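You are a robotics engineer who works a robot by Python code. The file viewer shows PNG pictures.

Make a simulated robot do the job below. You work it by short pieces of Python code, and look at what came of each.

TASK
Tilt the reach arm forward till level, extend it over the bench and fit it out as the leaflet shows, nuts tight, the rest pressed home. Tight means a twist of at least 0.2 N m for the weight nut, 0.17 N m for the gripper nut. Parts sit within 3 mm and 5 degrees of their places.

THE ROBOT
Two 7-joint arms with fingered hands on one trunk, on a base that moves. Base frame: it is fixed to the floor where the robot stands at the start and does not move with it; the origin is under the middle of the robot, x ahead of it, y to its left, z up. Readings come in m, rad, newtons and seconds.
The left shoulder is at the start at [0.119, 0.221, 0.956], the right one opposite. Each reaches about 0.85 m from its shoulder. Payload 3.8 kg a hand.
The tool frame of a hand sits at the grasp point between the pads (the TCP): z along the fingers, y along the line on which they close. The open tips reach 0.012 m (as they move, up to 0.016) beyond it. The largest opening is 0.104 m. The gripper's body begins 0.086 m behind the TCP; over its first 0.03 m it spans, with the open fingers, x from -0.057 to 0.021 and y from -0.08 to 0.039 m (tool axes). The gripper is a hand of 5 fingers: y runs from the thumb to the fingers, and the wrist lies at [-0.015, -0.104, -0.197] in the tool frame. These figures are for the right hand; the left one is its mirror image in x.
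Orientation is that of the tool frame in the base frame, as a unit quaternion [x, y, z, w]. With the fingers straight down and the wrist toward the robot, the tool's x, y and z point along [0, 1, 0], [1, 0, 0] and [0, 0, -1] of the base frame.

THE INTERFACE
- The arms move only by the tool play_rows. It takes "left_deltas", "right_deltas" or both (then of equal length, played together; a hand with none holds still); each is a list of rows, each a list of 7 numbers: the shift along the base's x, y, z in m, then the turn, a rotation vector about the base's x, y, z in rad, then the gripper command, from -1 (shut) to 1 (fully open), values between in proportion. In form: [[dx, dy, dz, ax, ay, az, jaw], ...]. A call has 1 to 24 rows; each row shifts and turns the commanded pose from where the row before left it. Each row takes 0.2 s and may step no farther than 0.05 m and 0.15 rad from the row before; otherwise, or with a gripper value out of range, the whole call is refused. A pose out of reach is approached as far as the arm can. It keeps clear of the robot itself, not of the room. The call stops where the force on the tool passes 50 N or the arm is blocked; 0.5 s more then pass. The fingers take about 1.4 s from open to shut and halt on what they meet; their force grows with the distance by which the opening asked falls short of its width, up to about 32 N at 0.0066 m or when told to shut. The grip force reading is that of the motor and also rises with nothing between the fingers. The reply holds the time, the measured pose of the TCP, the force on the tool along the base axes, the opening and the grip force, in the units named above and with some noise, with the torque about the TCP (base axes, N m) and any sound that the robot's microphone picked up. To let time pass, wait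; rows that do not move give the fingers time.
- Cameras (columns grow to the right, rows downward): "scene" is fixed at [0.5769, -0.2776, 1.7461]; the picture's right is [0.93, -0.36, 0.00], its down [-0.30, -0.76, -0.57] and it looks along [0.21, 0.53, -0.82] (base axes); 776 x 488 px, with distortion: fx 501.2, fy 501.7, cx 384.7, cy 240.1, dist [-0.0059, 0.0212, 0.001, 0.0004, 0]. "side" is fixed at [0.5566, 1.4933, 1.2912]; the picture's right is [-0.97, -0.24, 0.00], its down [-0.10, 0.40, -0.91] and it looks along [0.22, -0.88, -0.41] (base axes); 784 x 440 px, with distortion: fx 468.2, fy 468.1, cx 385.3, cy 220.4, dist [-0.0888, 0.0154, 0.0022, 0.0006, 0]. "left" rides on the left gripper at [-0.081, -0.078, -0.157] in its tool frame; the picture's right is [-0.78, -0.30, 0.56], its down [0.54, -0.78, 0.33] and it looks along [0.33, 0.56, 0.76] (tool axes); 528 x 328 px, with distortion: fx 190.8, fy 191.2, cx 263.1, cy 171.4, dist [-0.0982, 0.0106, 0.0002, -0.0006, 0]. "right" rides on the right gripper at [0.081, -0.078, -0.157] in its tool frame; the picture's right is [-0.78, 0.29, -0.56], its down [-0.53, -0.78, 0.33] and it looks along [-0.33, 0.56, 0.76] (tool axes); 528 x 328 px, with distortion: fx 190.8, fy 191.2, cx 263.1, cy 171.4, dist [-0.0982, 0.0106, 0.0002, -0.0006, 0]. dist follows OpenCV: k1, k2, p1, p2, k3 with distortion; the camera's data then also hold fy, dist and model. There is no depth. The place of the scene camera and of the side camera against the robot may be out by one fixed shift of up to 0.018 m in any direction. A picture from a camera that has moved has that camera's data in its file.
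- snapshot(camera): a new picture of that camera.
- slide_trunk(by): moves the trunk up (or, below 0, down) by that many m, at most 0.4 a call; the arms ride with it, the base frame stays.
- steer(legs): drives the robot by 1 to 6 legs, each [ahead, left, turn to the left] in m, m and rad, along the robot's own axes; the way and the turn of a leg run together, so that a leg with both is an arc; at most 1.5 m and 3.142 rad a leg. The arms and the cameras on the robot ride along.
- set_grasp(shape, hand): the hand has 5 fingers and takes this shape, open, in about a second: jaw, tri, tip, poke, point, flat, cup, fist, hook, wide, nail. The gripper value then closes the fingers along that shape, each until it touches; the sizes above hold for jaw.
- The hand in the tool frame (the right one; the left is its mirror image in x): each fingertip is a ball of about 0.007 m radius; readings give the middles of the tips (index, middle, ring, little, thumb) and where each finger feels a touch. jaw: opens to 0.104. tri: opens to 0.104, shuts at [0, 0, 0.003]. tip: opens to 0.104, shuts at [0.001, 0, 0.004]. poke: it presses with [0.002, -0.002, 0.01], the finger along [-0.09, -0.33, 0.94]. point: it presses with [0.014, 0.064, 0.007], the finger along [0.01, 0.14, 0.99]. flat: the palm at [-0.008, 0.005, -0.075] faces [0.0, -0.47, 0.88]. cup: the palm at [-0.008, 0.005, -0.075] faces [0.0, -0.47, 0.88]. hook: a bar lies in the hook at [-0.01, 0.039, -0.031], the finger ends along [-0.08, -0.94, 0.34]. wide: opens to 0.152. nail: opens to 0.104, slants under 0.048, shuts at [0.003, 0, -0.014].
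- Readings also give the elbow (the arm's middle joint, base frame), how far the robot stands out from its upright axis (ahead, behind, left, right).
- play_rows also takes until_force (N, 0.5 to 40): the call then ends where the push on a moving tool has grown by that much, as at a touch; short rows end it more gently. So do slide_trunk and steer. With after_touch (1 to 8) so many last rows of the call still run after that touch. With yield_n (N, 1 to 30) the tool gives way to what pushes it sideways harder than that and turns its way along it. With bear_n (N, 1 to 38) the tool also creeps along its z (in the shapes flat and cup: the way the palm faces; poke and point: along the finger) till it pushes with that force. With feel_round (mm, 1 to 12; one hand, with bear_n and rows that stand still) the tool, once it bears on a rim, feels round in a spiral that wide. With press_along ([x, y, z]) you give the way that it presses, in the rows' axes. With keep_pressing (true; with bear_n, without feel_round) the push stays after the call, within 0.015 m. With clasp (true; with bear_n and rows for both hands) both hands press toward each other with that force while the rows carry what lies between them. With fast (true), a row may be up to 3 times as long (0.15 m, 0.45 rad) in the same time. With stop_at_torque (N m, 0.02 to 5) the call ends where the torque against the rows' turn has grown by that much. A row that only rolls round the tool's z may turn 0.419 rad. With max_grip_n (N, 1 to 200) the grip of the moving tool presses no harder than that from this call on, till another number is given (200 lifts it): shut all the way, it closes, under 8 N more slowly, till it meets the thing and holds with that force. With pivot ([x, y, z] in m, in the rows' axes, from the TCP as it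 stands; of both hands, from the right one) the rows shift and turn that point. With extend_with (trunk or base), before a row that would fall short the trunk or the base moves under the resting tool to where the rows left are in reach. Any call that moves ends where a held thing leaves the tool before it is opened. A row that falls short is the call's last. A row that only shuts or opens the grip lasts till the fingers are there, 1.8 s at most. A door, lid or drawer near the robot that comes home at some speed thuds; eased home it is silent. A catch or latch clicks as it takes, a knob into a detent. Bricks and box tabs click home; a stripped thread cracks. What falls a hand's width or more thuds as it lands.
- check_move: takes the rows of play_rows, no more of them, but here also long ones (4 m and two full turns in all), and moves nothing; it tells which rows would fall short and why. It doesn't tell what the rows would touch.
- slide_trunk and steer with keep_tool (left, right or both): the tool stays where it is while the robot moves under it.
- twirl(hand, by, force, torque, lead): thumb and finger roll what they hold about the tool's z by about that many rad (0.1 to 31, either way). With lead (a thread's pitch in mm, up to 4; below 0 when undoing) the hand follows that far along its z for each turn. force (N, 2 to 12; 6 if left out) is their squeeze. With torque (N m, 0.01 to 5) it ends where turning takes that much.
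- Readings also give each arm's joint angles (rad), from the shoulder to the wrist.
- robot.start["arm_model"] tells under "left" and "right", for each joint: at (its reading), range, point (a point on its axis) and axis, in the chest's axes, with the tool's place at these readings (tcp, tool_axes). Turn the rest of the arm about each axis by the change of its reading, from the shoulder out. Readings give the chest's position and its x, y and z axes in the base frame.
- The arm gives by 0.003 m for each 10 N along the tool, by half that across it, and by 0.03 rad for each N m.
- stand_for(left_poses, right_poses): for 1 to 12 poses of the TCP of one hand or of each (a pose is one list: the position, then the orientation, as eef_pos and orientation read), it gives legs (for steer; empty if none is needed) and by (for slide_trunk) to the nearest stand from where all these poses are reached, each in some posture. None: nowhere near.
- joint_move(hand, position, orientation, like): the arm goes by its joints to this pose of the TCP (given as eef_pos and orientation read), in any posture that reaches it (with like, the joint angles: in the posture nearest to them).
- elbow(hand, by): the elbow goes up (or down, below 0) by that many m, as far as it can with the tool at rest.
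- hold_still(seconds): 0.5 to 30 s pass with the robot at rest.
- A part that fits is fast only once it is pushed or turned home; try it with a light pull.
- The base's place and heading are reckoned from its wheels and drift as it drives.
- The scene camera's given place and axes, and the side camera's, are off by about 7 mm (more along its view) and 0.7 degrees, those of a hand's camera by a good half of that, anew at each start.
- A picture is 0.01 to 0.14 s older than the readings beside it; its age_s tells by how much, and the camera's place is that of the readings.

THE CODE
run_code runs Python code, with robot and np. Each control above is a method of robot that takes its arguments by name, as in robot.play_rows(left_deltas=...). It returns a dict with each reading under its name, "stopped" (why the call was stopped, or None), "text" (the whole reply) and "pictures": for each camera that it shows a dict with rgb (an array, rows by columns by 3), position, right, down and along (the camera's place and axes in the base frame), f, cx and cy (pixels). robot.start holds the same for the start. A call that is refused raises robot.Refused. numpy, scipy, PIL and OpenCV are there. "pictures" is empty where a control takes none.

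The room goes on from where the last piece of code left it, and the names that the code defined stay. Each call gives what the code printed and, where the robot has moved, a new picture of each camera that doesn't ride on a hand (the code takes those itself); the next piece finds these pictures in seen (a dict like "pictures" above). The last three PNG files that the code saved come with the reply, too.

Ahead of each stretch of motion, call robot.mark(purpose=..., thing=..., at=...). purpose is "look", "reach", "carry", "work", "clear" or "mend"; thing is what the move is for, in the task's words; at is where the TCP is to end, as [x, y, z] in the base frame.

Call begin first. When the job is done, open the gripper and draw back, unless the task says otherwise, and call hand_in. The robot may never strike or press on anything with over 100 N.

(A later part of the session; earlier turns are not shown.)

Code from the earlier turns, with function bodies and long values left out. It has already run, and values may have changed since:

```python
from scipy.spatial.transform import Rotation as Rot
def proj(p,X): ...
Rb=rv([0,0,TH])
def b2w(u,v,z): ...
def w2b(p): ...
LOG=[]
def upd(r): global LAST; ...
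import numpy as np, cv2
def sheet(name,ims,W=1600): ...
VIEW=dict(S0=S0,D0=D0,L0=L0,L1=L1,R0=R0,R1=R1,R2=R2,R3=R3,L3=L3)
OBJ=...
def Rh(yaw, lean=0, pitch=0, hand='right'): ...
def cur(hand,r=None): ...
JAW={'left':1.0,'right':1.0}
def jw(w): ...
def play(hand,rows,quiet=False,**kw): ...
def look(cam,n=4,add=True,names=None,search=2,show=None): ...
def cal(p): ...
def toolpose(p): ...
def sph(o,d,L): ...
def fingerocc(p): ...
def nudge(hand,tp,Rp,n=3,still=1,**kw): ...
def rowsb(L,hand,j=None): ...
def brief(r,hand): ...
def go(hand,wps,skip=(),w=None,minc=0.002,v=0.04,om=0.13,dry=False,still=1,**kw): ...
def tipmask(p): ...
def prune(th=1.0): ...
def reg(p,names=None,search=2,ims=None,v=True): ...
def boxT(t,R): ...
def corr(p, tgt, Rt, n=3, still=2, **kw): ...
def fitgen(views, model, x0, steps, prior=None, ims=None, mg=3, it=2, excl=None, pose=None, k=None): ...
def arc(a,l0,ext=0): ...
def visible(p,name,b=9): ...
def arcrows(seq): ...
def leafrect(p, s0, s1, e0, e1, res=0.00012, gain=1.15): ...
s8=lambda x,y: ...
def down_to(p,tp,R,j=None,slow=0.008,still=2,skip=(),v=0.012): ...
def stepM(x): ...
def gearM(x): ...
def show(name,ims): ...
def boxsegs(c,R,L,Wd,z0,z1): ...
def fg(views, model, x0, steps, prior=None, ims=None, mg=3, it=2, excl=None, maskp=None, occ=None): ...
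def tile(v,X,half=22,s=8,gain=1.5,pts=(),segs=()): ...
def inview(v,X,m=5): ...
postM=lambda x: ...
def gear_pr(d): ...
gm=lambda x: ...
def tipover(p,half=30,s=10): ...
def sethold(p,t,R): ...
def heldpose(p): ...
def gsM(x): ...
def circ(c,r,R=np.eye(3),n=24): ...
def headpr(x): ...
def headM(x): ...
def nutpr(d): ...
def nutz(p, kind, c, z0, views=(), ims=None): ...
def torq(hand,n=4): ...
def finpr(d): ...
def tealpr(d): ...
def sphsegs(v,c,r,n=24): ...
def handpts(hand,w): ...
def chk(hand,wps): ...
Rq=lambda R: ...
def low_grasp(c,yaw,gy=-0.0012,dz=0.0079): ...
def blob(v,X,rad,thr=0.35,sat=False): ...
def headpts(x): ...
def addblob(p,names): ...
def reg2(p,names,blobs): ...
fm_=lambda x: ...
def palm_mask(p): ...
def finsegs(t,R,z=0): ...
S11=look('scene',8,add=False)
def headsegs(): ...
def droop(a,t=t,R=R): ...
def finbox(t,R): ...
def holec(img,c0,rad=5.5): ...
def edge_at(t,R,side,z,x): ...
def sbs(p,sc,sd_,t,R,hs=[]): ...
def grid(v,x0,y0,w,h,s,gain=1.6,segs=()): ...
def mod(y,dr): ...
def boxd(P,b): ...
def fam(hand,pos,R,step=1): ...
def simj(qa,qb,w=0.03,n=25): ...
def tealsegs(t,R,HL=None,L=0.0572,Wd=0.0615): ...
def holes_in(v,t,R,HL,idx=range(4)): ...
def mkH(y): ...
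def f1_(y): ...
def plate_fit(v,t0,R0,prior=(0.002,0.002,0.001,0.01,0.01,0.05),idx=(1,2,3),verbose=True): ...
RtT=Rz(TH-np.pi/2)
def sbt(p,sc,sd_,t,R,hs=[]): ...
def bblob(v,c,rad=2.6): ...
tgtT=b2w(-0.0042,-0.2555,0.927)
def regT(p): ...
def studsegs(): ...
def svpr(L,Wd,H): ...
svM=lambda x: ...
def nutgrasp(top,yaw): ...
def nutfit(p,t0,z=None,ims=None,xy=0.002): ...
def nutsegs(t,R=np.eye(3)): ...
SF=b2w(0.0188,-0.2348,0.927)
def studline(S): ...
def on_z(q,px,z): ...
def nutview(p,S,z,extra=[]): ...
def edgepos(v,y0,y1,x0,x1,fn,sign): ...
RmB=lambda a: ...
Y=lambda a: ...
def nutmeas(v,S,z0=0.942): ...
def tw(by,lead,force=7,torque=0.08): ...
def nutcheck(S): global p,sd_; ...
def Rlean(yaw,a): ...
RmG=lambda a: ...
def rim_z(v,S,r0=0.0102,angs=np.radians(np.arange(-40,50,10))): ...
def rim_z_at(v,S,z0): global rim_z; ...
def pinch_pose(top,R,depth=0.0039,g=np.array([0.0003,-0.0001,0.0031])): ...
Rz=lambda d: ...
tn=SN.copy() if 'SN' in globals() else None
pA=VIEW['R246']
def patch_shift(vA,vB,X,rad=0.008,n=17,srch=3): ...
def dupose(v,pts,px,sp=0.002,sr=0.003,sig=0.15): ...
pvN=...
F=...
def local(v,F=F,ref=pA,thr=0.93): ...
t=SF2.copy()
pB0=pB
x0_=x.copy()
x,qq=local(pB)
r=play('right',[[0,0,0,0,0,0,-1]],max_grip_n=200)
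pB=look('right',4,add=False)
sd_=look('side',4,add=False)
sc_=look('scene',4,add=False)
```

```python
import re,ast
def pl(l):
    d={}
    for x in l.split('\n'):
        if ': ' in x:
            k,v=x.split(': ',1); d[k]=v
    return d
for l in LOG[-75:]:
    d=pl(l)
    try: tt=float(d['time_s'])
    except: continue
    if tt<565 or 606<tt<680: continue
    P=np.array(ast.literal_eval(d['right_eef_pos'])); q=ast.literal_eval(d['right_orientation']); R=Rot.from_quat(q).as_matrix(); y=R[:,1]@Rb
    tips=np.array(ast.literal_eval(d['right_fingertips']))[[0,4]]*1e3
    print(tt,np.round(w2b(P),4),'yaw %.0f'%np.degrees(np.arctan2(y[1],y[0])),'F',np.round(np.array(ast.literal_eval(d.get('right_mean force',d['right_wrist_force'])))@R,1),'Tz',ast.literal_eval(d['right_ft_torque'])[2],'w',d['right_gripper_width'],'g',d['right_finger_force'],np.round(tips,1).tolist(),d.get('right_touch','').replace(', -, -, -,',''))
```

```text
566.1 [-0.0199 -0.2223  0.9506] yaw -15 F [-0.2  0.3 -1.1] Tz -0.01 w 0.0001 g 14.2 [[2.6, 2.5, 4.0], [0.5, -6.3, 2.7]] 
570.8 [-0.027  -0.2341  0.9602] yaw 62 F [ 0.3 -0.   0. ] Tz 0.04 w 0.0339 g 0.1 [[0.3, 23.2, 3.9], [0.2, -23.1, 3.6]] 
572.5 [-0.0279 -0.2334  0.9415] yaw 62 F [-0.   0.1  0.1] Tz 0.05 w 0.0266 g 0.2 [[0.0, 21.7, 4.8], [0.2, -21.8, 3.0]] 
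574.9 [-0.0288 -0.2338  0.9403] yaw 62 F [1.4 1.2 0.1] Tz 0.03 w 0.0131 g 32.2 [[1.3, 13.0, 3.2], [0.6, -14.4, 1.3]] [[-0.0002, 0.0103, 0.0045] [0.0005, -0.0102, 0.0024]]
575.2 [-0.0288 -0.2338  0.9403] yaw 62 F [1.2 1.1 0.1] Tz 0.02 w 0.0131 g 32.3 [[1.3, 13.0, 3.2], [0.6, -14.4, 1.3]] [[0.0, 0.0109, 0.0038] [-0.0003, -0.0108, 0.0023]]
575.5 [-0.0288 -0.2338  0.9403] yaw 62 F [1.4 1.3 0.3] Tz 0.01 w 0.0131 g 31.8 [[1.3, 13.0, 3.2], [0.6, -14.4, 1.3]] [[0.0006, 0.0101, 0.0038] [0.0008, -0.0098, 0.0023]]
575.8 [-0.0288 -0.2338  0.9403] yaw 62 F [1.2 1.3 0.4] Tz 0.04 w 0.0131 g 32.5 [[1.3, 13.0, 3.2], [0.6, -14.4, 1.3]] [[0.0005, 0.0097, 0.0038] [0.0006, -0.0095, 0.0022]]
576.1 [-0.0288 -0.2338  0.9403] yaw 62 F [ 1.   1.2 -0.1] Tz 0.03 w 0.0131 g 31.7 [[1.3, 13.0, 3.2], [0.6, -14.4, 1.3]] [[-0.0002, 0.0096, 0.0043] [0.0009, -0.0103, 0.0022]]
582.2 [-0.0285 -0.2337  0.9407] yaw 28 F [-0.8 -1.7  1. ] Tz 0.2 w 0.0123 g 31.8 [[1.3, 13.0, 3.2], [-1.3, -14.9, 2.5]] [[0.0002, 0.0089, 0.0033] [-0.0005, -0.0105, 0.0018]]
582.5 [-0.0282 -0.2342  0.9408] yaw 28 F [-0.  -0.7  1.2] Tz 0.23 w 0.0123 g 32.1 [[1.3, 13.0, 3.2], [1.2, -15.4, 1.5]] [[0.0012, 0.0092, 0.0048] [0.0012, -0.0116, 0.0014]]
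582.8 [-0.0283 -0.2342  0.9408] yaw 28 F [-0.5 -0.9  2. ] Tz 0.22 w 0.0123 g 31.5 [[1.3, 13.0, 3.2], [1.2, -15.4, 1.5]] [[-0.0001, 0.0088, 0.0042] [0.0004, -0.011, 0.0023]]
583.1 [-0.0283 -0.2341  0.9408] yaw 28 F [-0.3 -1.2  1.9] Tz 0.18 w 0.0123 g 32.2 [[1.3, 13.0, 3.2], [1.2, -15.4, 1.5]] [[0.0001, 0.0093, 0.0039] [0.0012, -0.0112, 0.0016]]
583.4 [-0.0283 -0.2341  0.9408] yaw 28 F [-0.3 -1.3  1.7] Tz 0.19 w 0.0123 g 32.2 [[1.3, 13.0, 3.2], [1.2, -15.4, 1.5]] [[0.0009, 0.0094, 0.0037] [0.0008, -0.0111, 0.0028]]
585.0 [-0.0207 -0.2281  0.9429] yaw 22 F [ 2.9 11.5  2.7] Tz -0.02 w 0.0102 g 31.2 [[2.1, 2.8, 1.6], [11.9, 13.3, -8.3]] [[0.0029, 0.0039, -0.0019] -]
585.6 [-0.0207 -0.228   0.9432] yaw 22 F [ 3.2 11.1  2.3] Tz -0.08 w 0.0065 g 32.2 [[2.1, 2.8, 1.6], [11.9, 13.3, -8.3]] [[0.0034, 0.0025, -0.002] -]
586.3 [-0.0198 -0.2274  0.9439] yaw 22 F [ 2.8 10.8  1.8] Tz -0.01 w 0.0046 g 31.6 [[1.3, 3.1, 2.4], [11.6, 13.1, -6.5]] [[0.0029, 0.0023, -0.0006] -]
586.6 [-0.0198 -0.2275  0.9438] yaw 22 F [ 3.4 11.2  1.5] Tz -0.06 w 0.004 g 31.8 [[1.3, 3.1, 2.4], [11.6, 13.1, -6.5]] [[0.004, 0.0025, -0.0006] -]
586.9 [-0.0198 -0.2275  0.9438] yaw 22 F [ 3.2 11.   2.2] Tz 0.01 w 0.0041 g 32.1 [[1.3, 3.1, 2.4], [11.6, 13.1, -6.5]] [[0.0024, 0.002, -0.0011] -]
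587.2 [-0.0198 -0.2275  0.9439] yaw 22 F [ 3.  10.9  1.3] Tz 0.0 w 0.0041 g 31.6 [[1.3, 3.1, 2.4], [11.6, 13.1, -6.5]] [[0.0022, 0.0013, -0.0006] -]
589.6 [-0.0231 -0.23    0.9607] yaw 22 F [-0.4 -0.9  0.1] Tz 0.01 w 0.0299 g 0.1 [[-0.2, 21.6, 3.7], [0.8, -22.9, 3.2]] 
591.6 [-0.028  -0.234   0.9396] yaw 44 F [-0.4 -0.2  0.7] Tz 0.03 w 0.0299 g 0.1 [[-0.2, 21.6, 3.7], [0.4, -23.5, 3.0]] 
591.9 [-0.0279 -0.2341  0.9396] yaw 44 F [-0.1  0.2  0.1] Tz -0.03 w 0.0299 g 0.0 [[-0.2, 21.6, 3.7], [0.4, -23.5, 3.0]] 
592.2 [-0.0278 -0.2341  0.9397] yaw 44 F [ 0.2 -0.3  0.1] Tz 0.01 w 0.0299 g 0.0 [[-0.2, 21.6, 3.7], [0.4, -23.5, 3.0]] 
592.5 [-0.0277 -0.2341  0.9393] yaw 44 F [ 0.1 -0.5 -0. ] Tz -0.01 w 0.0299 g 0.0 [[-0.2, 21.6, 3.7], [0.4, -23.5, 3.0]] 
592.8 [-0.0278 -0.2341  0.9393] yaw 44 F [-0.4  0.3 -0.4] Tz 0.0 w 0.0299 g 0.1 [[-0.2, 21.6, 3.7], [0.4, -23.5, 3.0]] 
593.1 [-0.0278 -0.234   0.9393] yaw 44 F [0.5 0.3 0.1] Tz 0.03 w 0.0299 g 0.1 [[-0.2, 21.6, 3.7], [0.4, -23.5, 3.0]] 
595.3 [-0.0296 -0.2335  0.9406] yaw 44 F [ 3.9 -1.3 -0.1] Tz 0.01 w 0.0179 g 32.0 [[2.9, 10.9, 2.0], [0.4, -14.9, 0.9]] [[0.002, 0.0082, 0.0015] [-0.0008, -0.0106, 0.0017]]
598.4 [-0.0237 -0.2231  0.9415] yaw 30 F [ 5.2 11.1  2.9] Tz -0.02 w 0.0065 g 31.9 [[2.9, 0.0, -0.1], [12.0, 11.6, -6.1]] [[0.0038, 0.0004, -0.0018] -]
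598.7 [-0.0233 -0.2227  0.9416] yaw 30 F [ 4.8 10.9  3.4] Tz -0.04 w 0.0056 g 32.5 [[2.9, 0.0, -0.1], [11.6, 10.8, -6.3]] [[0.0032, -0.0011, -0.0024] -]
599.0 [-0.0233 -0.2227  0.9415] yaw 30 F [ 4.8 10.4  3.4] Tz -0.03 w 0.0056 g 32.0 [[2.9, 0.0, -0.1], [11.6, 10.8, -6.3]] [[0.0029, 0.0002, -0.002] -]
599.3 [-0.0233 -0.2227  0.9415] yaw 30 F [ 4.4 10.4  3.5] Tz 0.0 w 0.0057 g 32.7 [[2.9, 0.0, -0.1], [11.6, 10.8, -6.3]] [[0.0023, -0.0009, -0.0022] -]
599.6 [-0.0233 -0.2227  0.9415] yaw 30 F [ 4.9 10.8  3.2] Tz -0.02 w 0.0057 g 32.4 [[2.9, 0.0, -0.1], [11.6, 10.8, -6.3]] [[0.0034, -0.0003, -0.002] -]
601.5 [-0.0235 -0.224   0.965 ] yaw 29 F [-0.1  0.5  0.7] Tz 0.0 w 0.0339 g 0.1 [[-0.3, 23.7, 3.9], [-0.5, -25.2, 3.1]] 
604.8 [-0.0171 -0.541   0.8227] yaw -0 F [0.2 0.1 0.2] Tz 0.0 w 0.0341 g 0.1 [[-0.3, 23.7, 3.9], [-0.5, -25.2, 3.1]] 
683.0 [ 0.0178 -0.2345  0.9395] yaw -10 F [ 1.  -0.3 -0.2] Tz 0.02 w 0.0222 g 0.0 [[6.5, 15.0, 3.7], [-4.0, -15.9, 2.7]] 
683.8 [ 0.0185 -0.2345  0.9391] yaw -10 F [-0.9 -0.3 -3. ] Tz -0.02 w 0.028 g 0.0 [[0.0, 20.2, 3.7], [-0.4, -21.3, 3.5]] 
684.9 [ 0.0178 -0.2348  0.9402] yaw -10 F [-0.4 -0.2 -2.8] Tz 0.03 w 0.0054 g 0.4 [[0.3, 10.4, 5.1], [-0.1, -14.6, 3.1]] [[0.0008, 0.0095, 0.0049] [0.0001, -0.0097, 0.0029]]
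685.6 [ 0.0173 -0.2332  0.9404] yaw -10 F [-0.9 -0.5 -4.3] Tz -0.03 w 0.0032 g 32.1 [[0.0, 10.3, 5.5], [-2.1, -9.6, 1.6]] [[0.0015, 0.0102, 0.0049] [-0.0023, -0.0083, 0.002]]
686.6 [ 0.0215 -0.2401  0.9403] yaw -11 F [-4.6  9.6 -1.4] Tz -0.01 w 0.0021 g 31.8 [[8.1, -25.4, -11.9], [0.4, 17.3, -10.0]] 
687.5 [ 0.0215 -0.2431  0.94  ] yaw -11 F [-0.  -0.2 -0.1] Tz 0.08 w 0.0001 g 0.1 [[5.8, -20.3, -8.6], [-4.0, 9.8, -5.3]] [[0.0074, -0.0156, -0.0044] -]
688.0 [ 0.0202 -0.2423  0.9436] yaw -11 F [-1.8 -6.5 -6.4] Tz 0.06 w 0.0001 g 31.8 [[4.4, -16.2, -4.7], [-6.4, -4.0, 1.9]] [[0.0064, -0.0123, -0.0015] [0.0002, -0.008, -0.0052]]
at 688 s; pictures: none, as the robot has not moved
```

```python
for l in LOG:
    if 'strokes' in l:
        d=pl(l); print(d['time_s'],d.get('fingers rolled'),d.get('strokes'),d.get('stopped'),d.get('heard'))
robot.mark(purpose='mend',thing='second brass gripper nut',at=[float(x) for x in np.r_[SF[:2],0.962]])
rows=rowsb([(-0.0008,-0.0005,0.004),(0,0,0.007)],'right',-1)+rowsb([(0,0.002,0.006),(-0.0005,0.003,0.002),(-0.0005,0.0028,0),(0,0,0),(0,0,0),(0,0,0)],'right',jw(0.028))
r=play('right',rows)
pB=look('right',4,add=False); sd_=look('side',4,add=False)
x,qq=local(pB); print('tool',np.round(w2b(toolpose(pB)[0]+x[:3]),4))
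sheet('a.png',[tile(pB,tgtT,55,7,1.8,segs=nutsegs(t-x[:3])+nutsegs(tn-x[:3])+tealsegs(tgtT-x[:3],RtT)),tile(sd_,t,24,16,1.4)])
```

```text
258.2 6.266 11 None None
353.7 14.626 23 it turns too hard, or the strokes slip, at about 0.23 N m None
511.7 12.566 16 None None
564.8 12.601 15 the grip shut on nothing None
670.0 20.996 27 None None
683.0 4.992 5 it turns too hard, or the strokes slip, at about 0.32 N m None
right t 690.3  | b [ 0.021  -0.2387  0.9583] yaw -11.2 z [ 0.005 -0.014 -1.   ] F [ 1.   0.6 -0.4] Fm [-0.1  0.2  0.1] T [0.03 0.01 0.01] w 0.0246 g 0.1 tips [[-0.6, 20.6, 3.8], [-0.3, -22.6, 2.6]] elb [-0.33 -0.45  1.12] q [ 1.59  1.03 -1.36  1.84  0.97 -1.34  1.04]
5 pts [-0.05 -1.84  1.95] [ 4.3 -4.2  2.5] rms 0.25
tool [ 0.0209 -0.2402  0.9607]
at 690 s; pictures: scene, side, a.png
```

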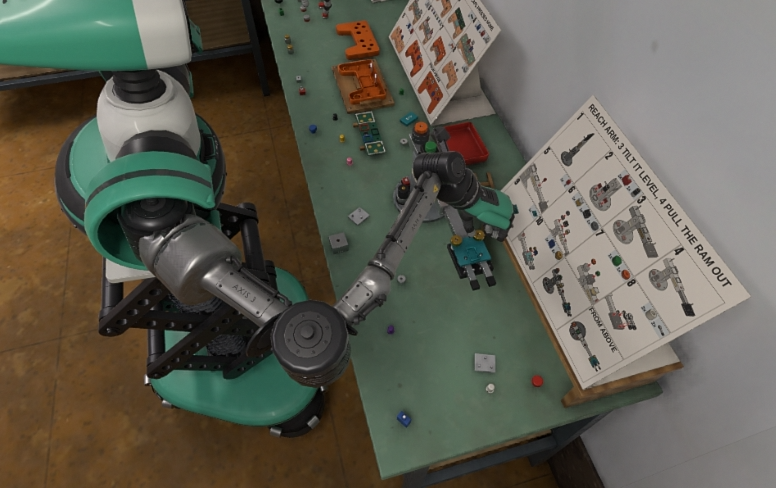

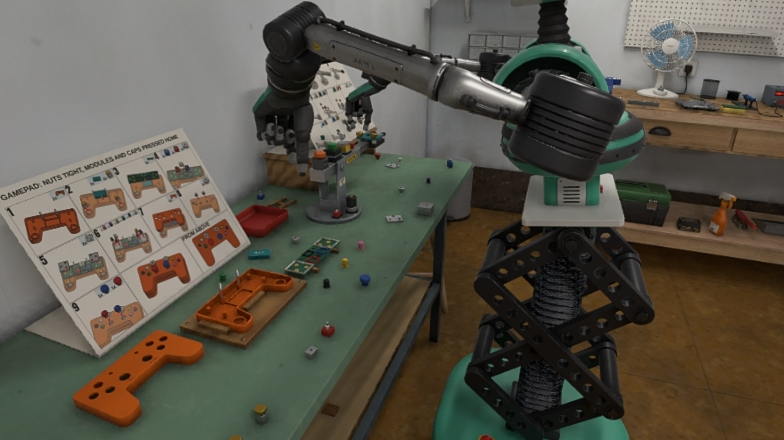

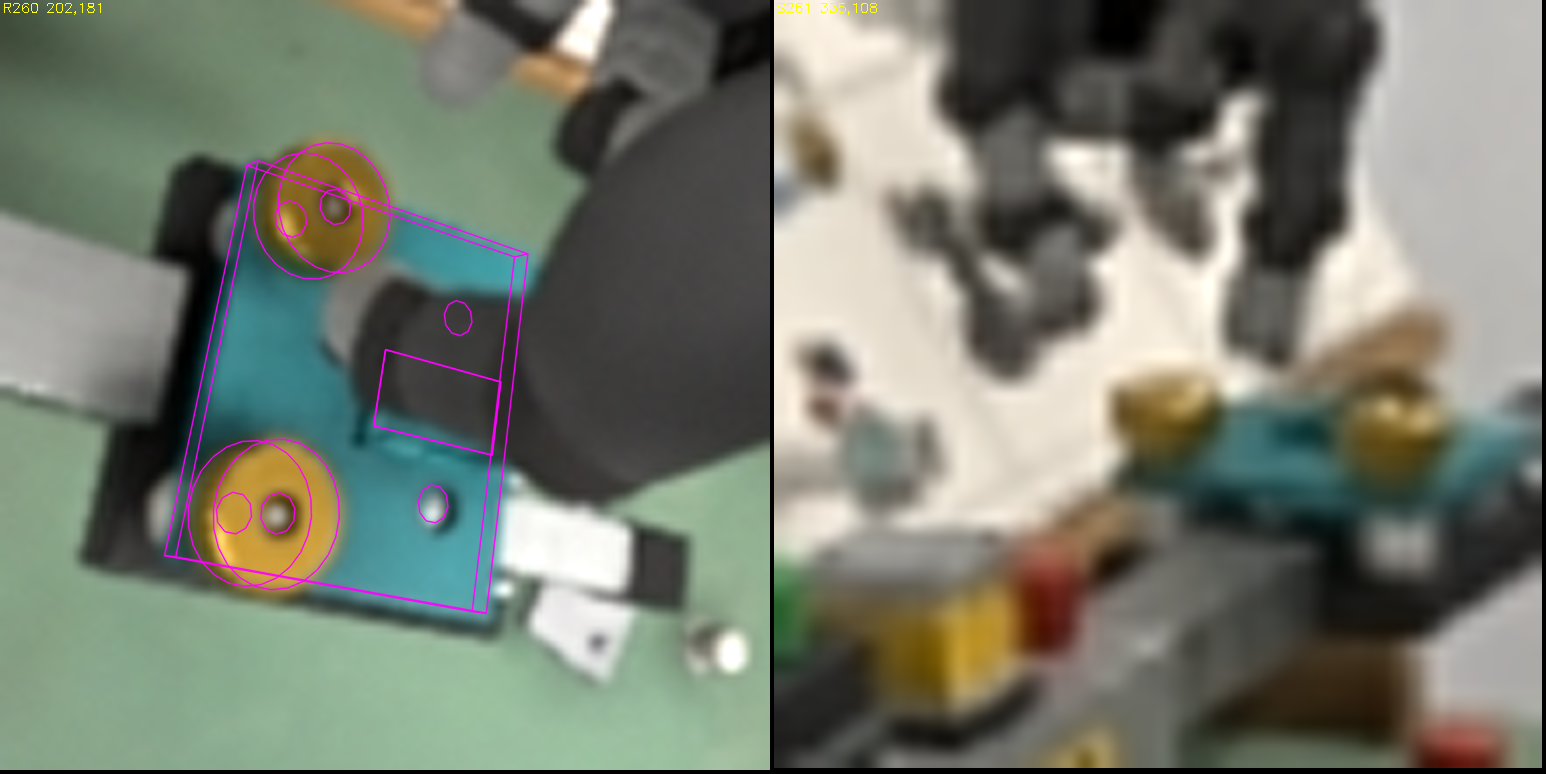

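```python
print({k:np.round(w2b(o['p']),3).tolist() for k,o in OBJ.items() if not o.get('gone')})
qa=cal(pA)
FB={'greynut':(OBJ['greynut']['p'],0.012),'white':(OBJ['white']['p'],0.012),'H':(on_z(qa,[104,102],0.79),0.02),'blue':(on_z(qa,[139,76],0.79),0.014),'tray':(on_z(qa,[68,62],0.80),0.014),'gplate':(on_z(qa,[287,273],0.785),0.008)}
def resid(v,FB,FT,ref=pA):
    pts=[];px=[]
    for k,(X,rad) in FB.items():
        u=proj(cal(v),X)
        if not(8<u[0]<520 and 8<u[1]<322): continue
        d,c=patch_shift(ref,v,X,rad); print(k,np.round(d,2),round(c,3))
        if c>0.93: pts.append(X); px.append(u+d)
    x,qq,e=dupose(v,pts,px); print(np.round(Rb.T@x[:3]*1e3,2),np.round(Rb.T@x[3:]*1e3,1),e)
    for k,(X,rad) in FT.items():
        u=proj(cal(v),X)
        if not(8<u[0]<520 and 8<u[1]<322): continue
        d,c=patch_shift(ref,v,X,rad); Xn=on_z(qq,u+d,X[2]); print(k,round(c,3),'moved mm',np.round(Rb.T@(Xn-X)*1e3,2))
    return x
xb=resid(pB,FB,F)
```

```text
{'greynut': [-0.124, -0.207, 0.794], 'bluecap': [-0.218, 0.301, 0.798], 'redcap': [0.061, -0.491, 0.797], 'greynut2': [0.003, 0.191, 0.794], 'purple': [-0.178, -0.312, 0.795], 'pink': [-0.151, 0.163, 0.796], 'yellow': [-0.15, 0.249, 0.796], 'white': [-0.028, -0.478, 0.795], 'servo': [-0.205, -0.49, 0.801], 'sw2': [-0.036, -0.041, 0.806], 'sw1': [-0.035, 0.047, 0.806], 'motor2': [-0.056, 0.003, 0.835], 'pin2': [-0.003, -0.122, 0.937], 'step2': [-0.004, -0.005, 0.954], 'w1on': [-0.012, 0.041, 0.948], 'gear2': [0.281, -0.374, 0.488], 'w2on': [-0.003, 0.061, 0.948], 'green2': [-0.004, -0.005, 0.967], 'orange2': [-0.003, 0.061, 0.961], 'hpN': [-0.02, -0.271, 0.927], 'hpF': [0.011, -0.271, 0.926], 'hgN1': [-0.029, -0.294, 0.918], 'hgN0': [-0.011, -0.294, 0.918], 'hgF0': [0.002, -0.294, 0.918], 'hgF1': [0.02, -0.294, 0.918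], 'spF': [0.019, -0.235, 0.923], 'spN': [-0.027, -0.234, 0.923], 'f1on': [0.011, -0.271, 0.923], 'f2on': [-0.02, -0.271, 0.923], 'teal2': [-0.004, -0.256, 0.927]}
greynut [-0.96  0.19] 0.985
white [-0.6   1.07] 0.968
H [-0.17  0.1 ] 0.988
blue [0.   0.44] 0.922
tray [-0.04 -0.01] 0.988
gplate [-0.51  0.5 ] 0.942
[ 1.17 -0.52  0.6 ] [-0.4  1.9  3.1] [-0.05  0.15  0.06 -0.36  0.03 -0.02  0.06  0.02 -0.08  0.15]
nutN 0.873 moved mm [0.59 1.88 0.  ]
pivN 0.969 moved mm [0.45 1.9  0.  ]
pin 0.99 moved mm [0.79 0.98 0.  ]
greynut 0.985 moved mm [ 0.19 -0.02  0.  ]
sw 0.988 moved mm [0.19 0.07 0.  ]
headcorner 0.997 moved mm [0.59 2.18 0.  ]
at 690 s; pictures: none, as the robot has not moved
```

```python
FH={'nutN':(tn,0.007),'pivN':(pvN,0.006),'headcorner':(b2w(0.028,-0.222,0.913),0.007),'headcorner2':(b2w(-0.037,-0.222,0.913),0.007),'platecorner':(b2w(-0.035,-0.284,0.927),0.006),'ramroot':(b2w(-0.016,-0.214,0.913),0.006)}
def localH(v,ref=pA,thr=0.9,sp=0.003,sr=0.001):
    pts=[];px=[];nm=[]
    for k,(X,rad) in FH.items():
        u=proj(cal(v),X)
        if not(8<u[0]<520 and 8<u[1]<322): continue
        d,c=patch_shift(ref,v,X,rad,srch=4)
        if c>thr: pts.append(X); px.append(u+d); nm.append((k,round(c,2)))
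    x,qq,e=dupose(v,pts,px,sp=sp,sr=sr); print(nm,np.round(Rb.T@x[:3]*1e3,2),np.round(Rb.T@x[3:]*1e3,1),'rms',np.round(np.sqrt(np.mean(e**2)),2))
    print('tool in head frame',np.round(w2b(toolpose(v)[0]+x[:3]),4),'picture reading',np.round(w2b(toolpose(v)[0]),4),'move reading',np.round(w2b(cur('right')[0]),4))
    return x,qq
x,qq=localH(pB)
sheet('a.png',[tile(pB,t,20,18,1.8,segs=nutsegs(t-x[:3])),tile(pB,tn,20,18,1.8,segs=nutsegs(tn-x[:3]))])
print([k for k in VIEW if k[0] in 'SD'][-12:])
```

```text
[('pivN', np.float64(0.97)), ('headcorner', np.float64(1.0)), ('headcorner2', np.float64(0.99)), ('platecorner', np.float64(0.94)), ('ramroot', np.float64(0.98))] [ 0.51 -2.72  0.71] [-0.1  0.2  0.5] rms 0.11
tool in head frame [ 0.0215 -0.2411  0.9595] picture reading [ 0.021  -0.2384  0.9588] move reading [ 0.021  -0.2387  0.9583]
['S0', 'D0', 'S8']
at 690 s; pictures: a.png
```

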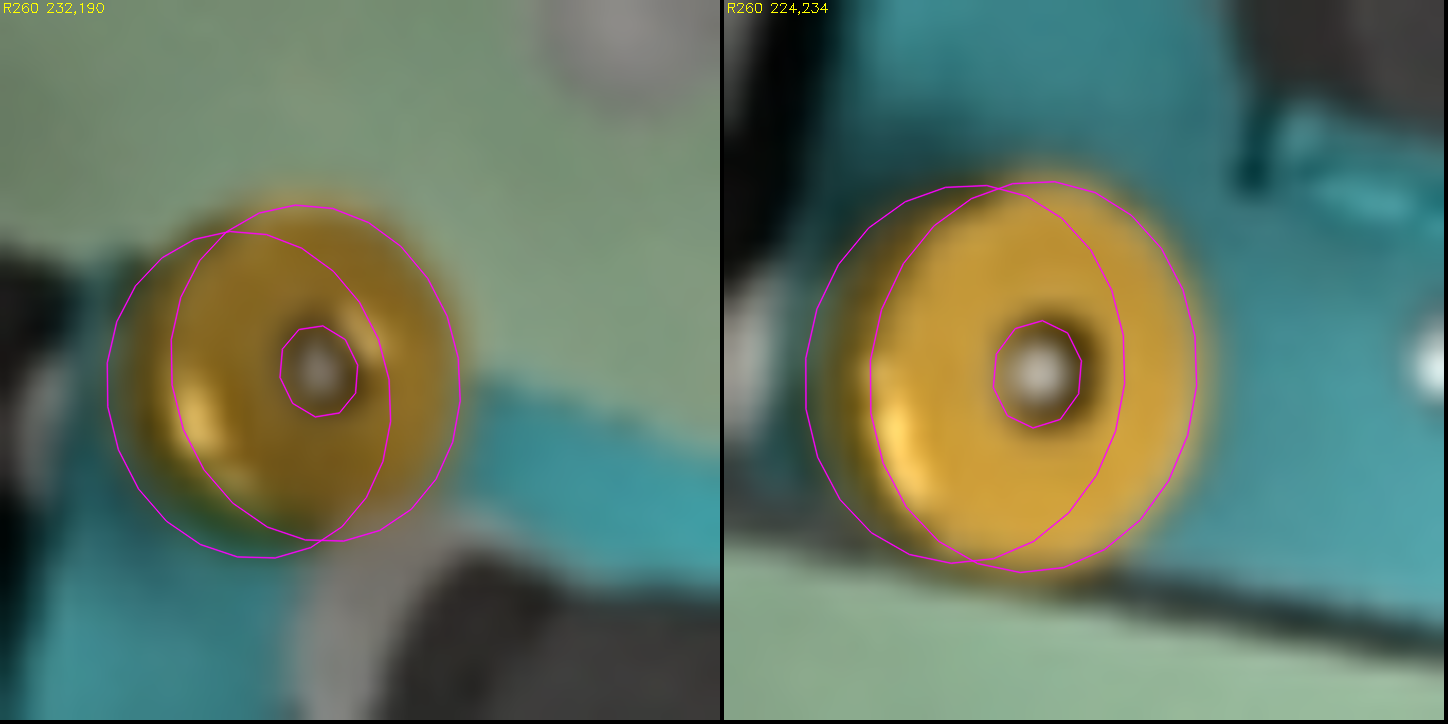

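```python
sc_=look('scene',6,add=False)
for n in ['S9','S10','S11','S','D9','D8']:
    v=globals()[n]
    try: print(n,v['name'],v['cam'],v['read'].get('time_s') if isinstance(v.get('read'),dict) else v.get('read'))
    except Exception as e: print(n,e)
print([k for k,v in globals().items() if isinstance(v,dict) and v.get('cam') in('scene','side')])
for l in LOG:
    d=pl(l)
    try: tt=float(d['time_s'])
    except: continue
    if 60<tt<190:
        for h in('left','right'):
            P=w2b(np.array(ast.literal_eval(d[h+'_eef_pos']))); Fv=np.array(ast.literal_eval(d[h+'_wrist_force']))@Rb
            if abs(P[0])<0.05 and -0.3<P[1]<-0.05 and P[2]<0.96: print(tt,h,np.round(P,4),np.round(Fv,1),d.get('stopped','')[:50],d.get('heard',''))
```

```text
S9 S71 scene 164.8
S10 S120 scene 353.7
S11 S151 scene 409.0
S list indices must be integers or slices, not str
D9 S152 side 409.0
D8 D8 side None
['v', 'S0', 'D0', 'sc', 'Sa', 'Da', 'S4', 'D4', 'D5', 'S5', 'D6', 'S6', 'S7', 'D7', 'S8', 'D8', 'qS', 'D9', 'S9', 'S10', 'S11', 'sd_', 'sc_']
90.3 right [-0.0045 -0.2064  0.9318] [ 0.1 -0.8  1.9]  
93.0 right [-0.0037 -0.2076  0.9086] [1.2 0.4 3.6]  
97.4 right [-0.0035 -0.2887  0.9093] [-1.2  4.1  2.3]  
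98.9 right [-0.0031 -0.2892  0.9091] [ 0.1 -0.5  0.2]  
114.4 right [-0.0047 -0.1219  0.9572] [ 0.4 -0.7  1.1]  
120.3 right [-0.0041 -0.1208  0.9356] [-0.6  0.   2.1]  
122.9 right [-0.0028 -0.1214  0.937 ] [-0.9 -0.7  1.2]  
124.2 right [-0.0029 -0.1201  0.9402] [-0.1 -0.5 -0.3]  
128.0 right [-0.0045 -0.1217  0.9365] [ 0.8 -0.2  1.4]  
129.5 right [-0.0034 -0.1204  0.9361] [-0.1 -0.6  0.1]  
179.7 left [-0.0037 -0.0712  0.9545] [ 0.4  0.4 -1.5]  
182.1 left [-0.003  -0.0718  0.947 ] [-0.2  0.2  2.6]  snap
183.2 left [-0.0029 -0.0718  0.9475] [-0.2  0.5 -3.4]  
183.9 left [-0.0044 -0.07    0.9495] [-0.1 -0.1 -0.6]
at 690 s; pictures: none, as the robot has not moved
```

```python
FS={'pin':(OBJ['pin2']['p'],0.016),'step':(OBJ['green2']['p'],0.016),'sw':(OBJ['sw2']['p'],0.016),'greynut':(OBJ['greynut']['p'],0.016),'headc2':(b2w(-0.042,-0.218,0.913),0.008),'headc3':(b2w(-0.042,-0.298,0.913),0.008),'boomend':(b2w(-0.012,-0.138,0.93),0.01)}
for k,(X,rad) in FS.items():
    d,c=patch_shift(S11,sc_,X,rad); Xn=on_z(cal(sc_),proj(cal(sc_),X)+d,X[2]); print(k,round(c,3),np.round(d,2),np.round(Rb.T@(Xn-X)*1e3,1))
X=b2w(-0.005,-0.2,0.92)
sheet('a.png',[tile(S11,X,64,6,1.5),tile(sc_,X,64,6,1.5)])
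```

```text
pin 0.298 [-5.09 -1.64] [-8.6  6.9  0. ]
step 0.883 [-0.12 -0.1 ] [-0.2  0.4  0. ]
sw 0.252 [-0.    1.96] [-1.8 -5.5  0. ]
greynut 0.948 [ 0.11 -0.05] [0.3 0.1 0. ]
headc2 0.985 [-0.46 -0.68] [-0.3  1.8 -0. ]
headc3 0.99 [-0.26 -0.87] [0.2 1.9 0. ]
boomend 0.781 [-2.36  0.37] [-5.   0.4  0. ]
at 690 s; pictures: a.png
```

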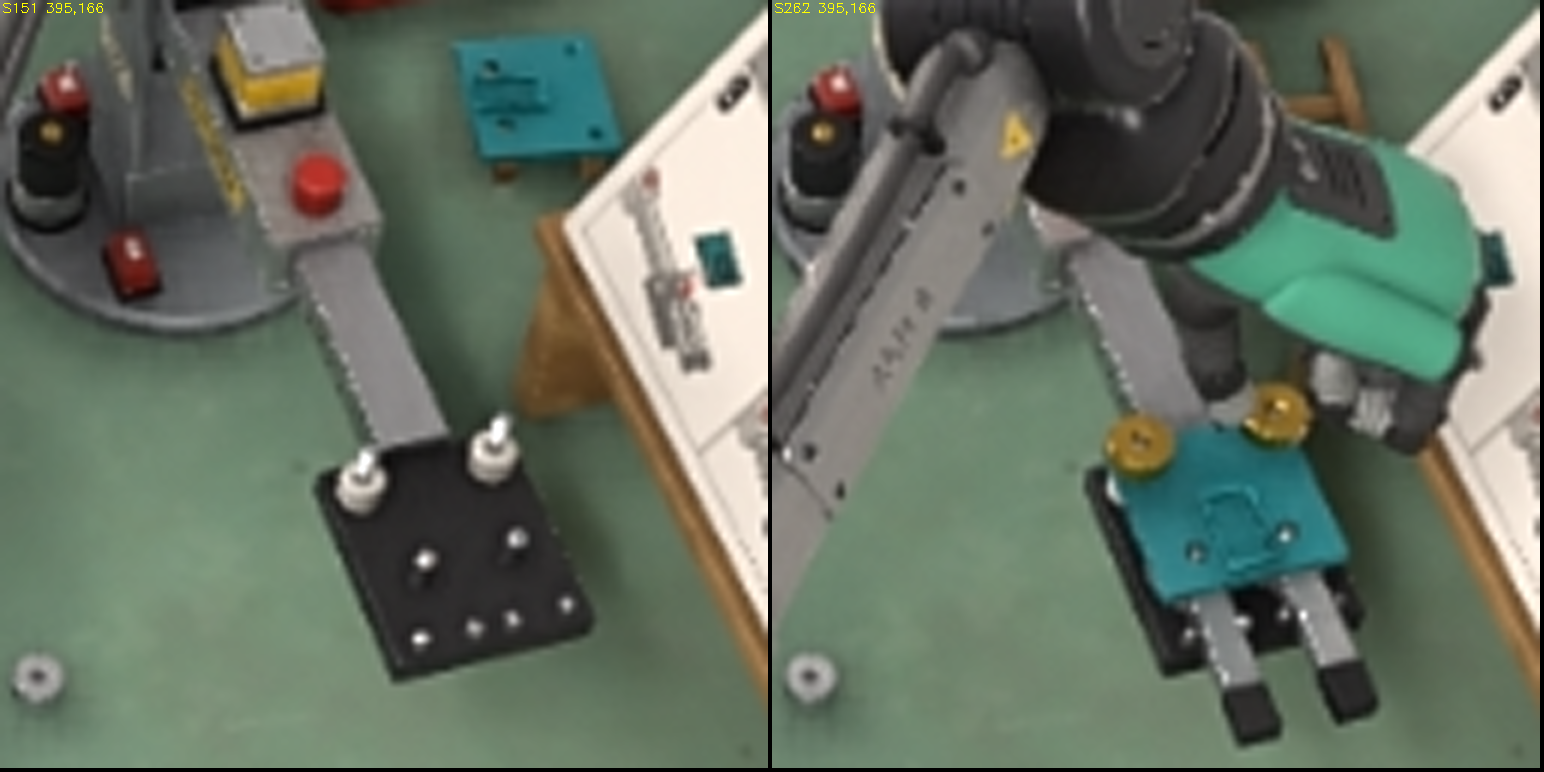

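```python
t0_,R0_=toolpose(pB); t0_=t0_+x[:3]
goalH=b2w(0.0182,-0.2351,0.9420); d=goalH-t0_
w=Rot.from_matrix(Rh(-10)@R0_.T).as_rotvec(); print(np.round(Rb.T@d*1e3,1),np.round(np.degrees(w),2))
j=jw(0.028)
fr=[(0.45,0.05),(0.4,0.15),(0.15,0.3),(0,0.3),(0,0.2)]
rows=[[float(v_) for v_ in np.r_[d[0]*a,d[1]*a,d[2]*b,w*a,j]] for a,b in fr]+[[0,0,0,0,0,0,j]]*2
robot.mark(purpose='mend',thing='second brass gripper nut',at=[float(v_) for v_ in goalH+Rb@np.array([0,0.002,-0.001])])
r=play('right',rows)
pB=look('right',4,add=False); x,qq=localH(pB)
sheet('a.png',[tile(pB,t,24,15,1.8,segs=nutsegs(t-x[:3])),tile(pB,t,24,15,1.8)])
```

```text
[ -3.3   6.  -17.5] [0.75 0.25 1.24]
right t 691.8  | b [ 0.0179 -0.2314  0.9404] yaw -10.1 z [-0.001 -0.001 -1.   ] F [-0.7  0.5  0.2] Fm [0.2 0.  0.1] T [0.01 0.02 0.  ] w 0.0246 g 0.1 tips [[-0.6, 20.6, 3.8], [-0.3, -22.6, 2.6]] elb [-0.33 -0.45  1.11] q [ 1.55  1.03 -1.37  1.85  0.95 -1.31  1.05]
[('nutN', np.float64(0.97)), ('headcorner', np.float64(1.0)), ('headcorner2', np.float64(0.99)), ('ramroot', np.float64(0.98))] [-0.07 -2.22 -0.73] [-0.2 -0.  -0. ] rms 0.14
tool in head frame [ 0.0189 -0.2352  0.9414] picture reading [ 0.019  -0.233   0.9421] move reading [ 0.0179 -0.2314  0.9404]
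at 692 s; pictures: scene, side, a.png
```

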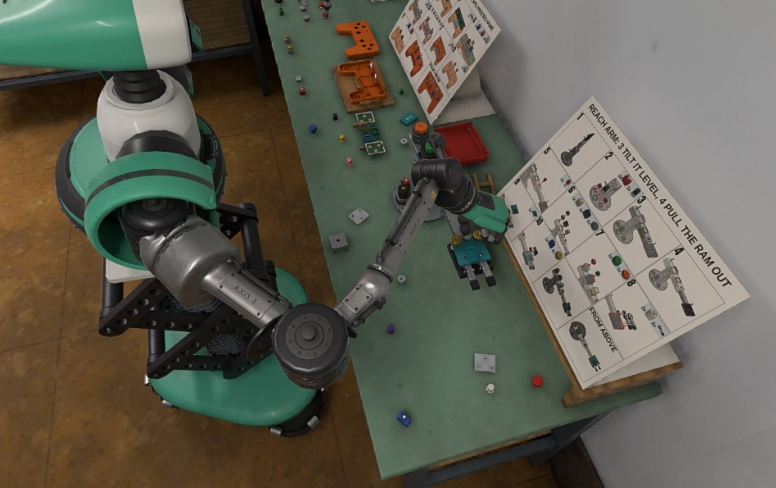

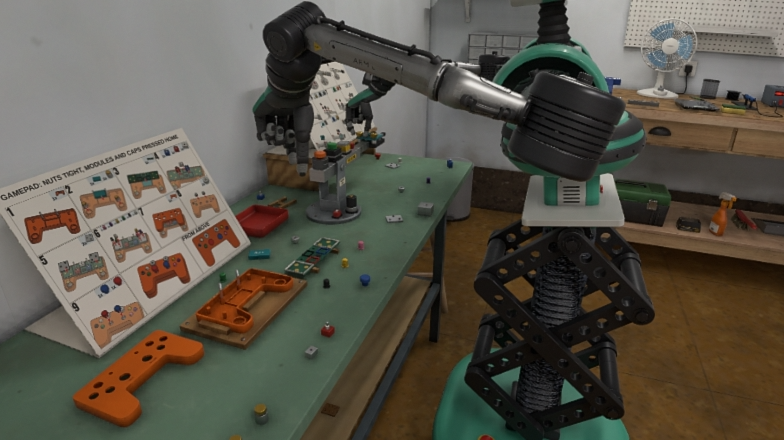

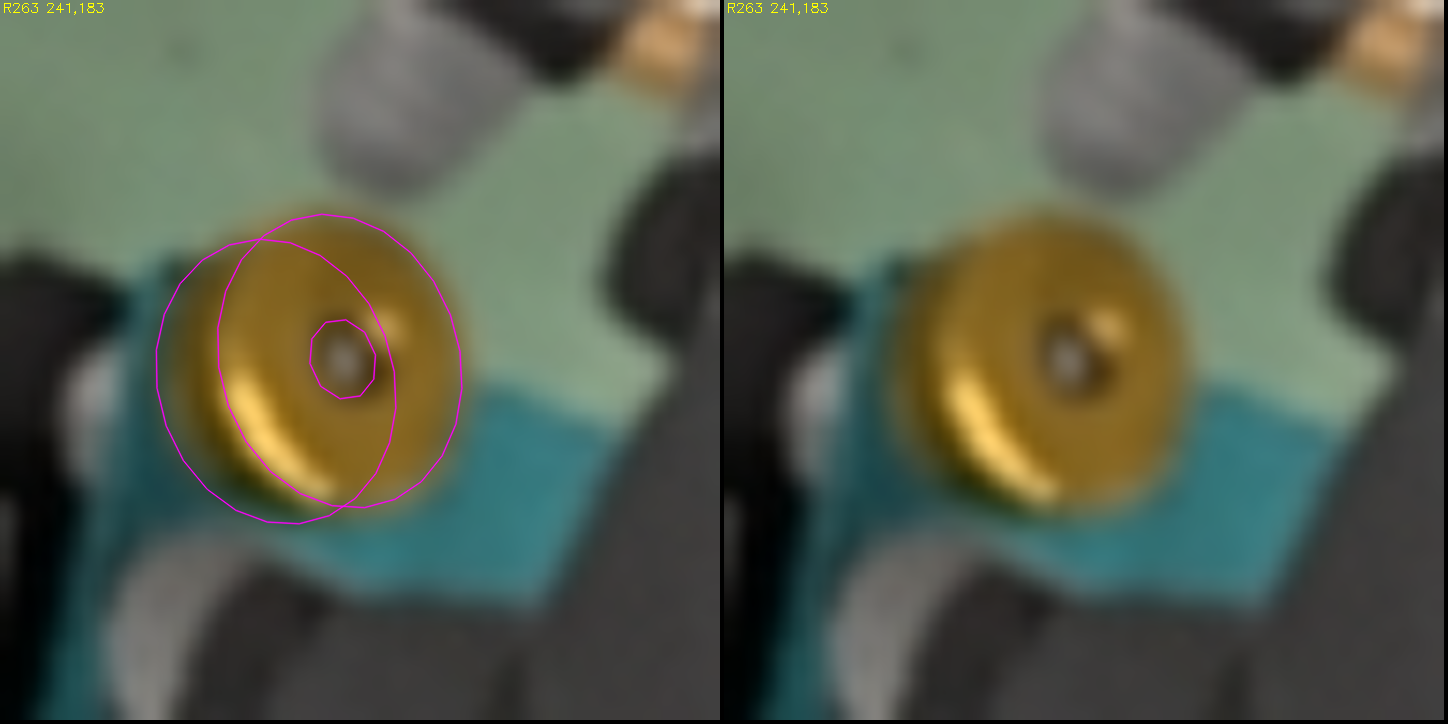

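```python
robot.mark(purpose='work',thing='second brass gripper nut',at=[float(v_) for v_ in cur('right')[0]])
r=play('right',[[0,0,0,0,0,0,-1]]*3,max_grip_n=6)
```

```text
right t 693.5  | b [ 0.0177 -0.2314  0.9402] yaw -10.1 z [-0.001 -0.001 -1.   ] F [ 1.  -0.5  1. ] Fm [ 0.4 -0.2  0.1] T [ 0.01 -0.03  0.04] w 0.0129 g 6.3 tips [[1.3, 13.8, 5.2], [0.3, -15.5, 3.2]] elb [-0.33 -0.45  1.12] q [ 1.55  1.03 -1.37  1.86  0.95 -1.31  1.05]
   > right_touch: [[-0.0004, 0.0101, 0.0055], -, -, -, [0.0008, -0.0097, 0.0032]]
at 694 s; pictures: scene, side
```

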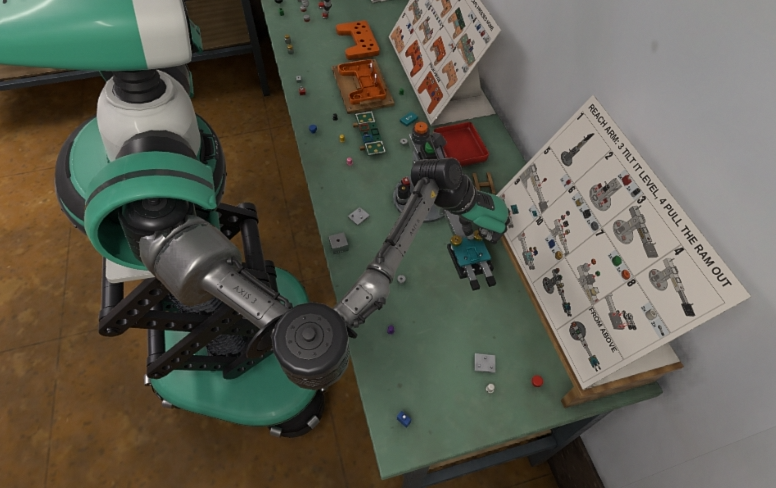

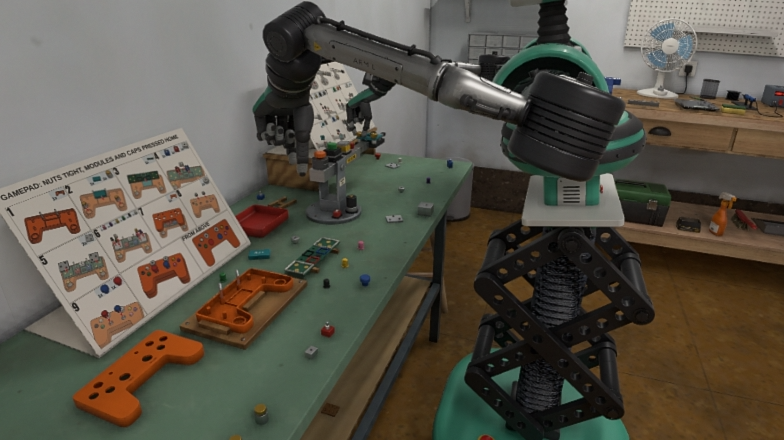

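```python
r=play('right',[[0,0,0,0,0,0,-1]]*2,max_grip_n=16)
tips=np.array(r['right_fingertips'])
if tips[4,1]<-0.0125 and abs(tips[4,0])<0.003:
    r=play('right',[[0,0,0,0,0,0,-1]]*2,max_grip_n=28)
```

```text
right t 694.1  | b [ 0.0177 -0.2312  0.9399] yaw -10.1 z [-0.001 -0.001 -1.   ] F [ 1.1 -0.7  0.2] Fm [ 0.9 -0.2 -0.2] T [-0.02 -0.02  0.01] w 0.013 g 15.8 tips [[0.1, 14.5, 4.0], [-1.4, -15.3, 3.0]] elb [-0.33 -0.45  1.12] q [ 1.55  1.03 -1.37  1.86  0.95 -1.31  1.05]
   > right_touch: [[0.0001, 0.0099, 0.0041], -, -, -, [0.0004, -0.0094, 0.003]]
right t 694.8  | b [ 0.0175 -0.2312  0.9399] yaw -10.1 z [-0.001 -0.001 -1.   ] F [ 0.2 -0.1  0.5] Fm [ 0.1 -0.3  0.1] T [-0.03 -0.02  0.01] w 0.0112 g 27.5 tips [[0.3, 12.8, 4.1], [-1.7, -14.1, 3.4]] elb [-0.33 -0.45  1.12] q [ 1.55  1.03 -1.37  1.86  0.95 -1.31  1.05]
   > right_touch: [[-0.0005, 0.0101, 0.004], -, -, -, [-0.0002, -0.0103, 0.0021]]
at 695 s; pictures: scene, side
```

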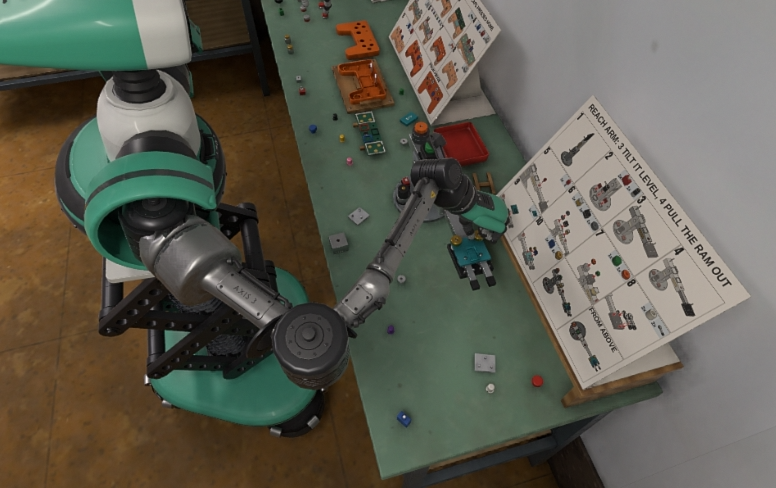

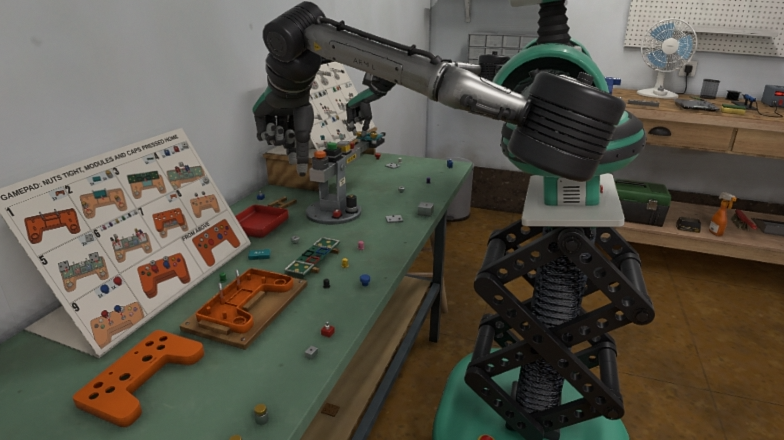

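```python
r=play('right',[[0,0,0,0,0,-0.025,-1]]*14,stop_at_torque=0.16)
T1=torq('right',4)
```

```text
right t 697.9 STOP stopped in row 10 (right hand): the held thing left the tool; the commanded pose is now th | b [ 0.0232 -0.2345  0.9405] yaw -22.2 z [ 0.011  0.006 -1.   ] F [11.5  1.2 -1.9]  T [-0.   -0.05  0.01] w 0.0071 g 27.9 tips [[1.0, 7.0, 2.3], [10.6, 9.4, -5.8]] elb [-0.32 -0.44  1.11] q [ 1.55  0.97 -1.36  1.83  0.88 -1.44  1.26]
   > right_touch: [[0.0035, 0.0066, -0.0001], -, -, -, -]
Tz [0.01, 0.04, 0.04, 0.02] mean [ 0.022 -0.015  0.028] F [10.5 -1.2 -1.5] t 699.5 g 28.6
at 700 s; pictures: scene, side
```

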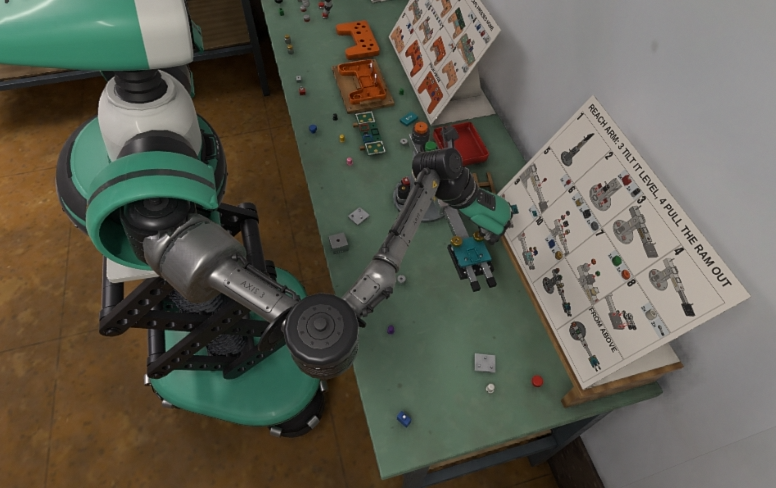

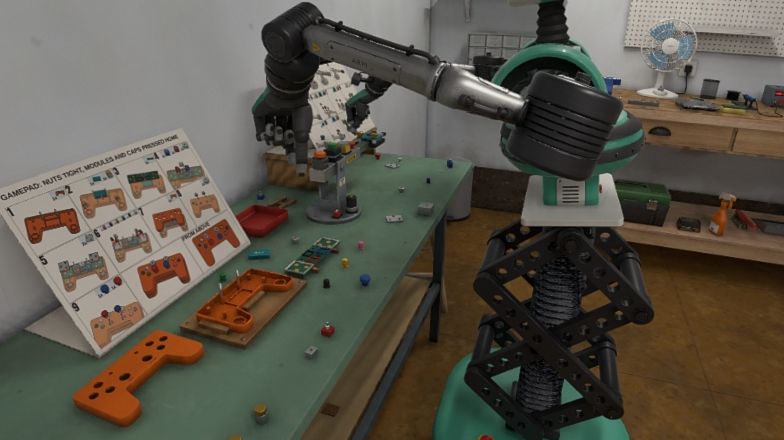

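```python
robot.mark(purpose='mend',thing='second brass gripper nut',at=[float(v_) for v_ in b2w(0.018,-0.232,0.97)])
j=jw(0.034)
p0,R0=cur('right'); w=Rot.from_matrix(Rh(0)@R0.T).as_rotvec()
rows=rowsb([(0.002,-0.0005,0.004)],'right',-1)+rowsb([(0.0,0,0.008),(-0.001,0,0.009)],'right',j)
for a in(0.3,0.4,0.3): rows.append([float(v_) for v_ in np.r_[Rb@np.array([-0.007*a,0.003*a,0.009*a]),w*a,j]])
r=play('right',rows)
r=robot.set_grasp(shape='tri',hand='right'); upd(r); JAW['right']=1.0; brief(r,'right'); print(r['right_fingertips'])
```

```text
Traceback (most recent call last):
  File "code276", line 6, in <module>
    r=play('right',rows)
Refused: row 5 steps farther than a row can; nothing moved
at 700 s; pictures: scene, side
```

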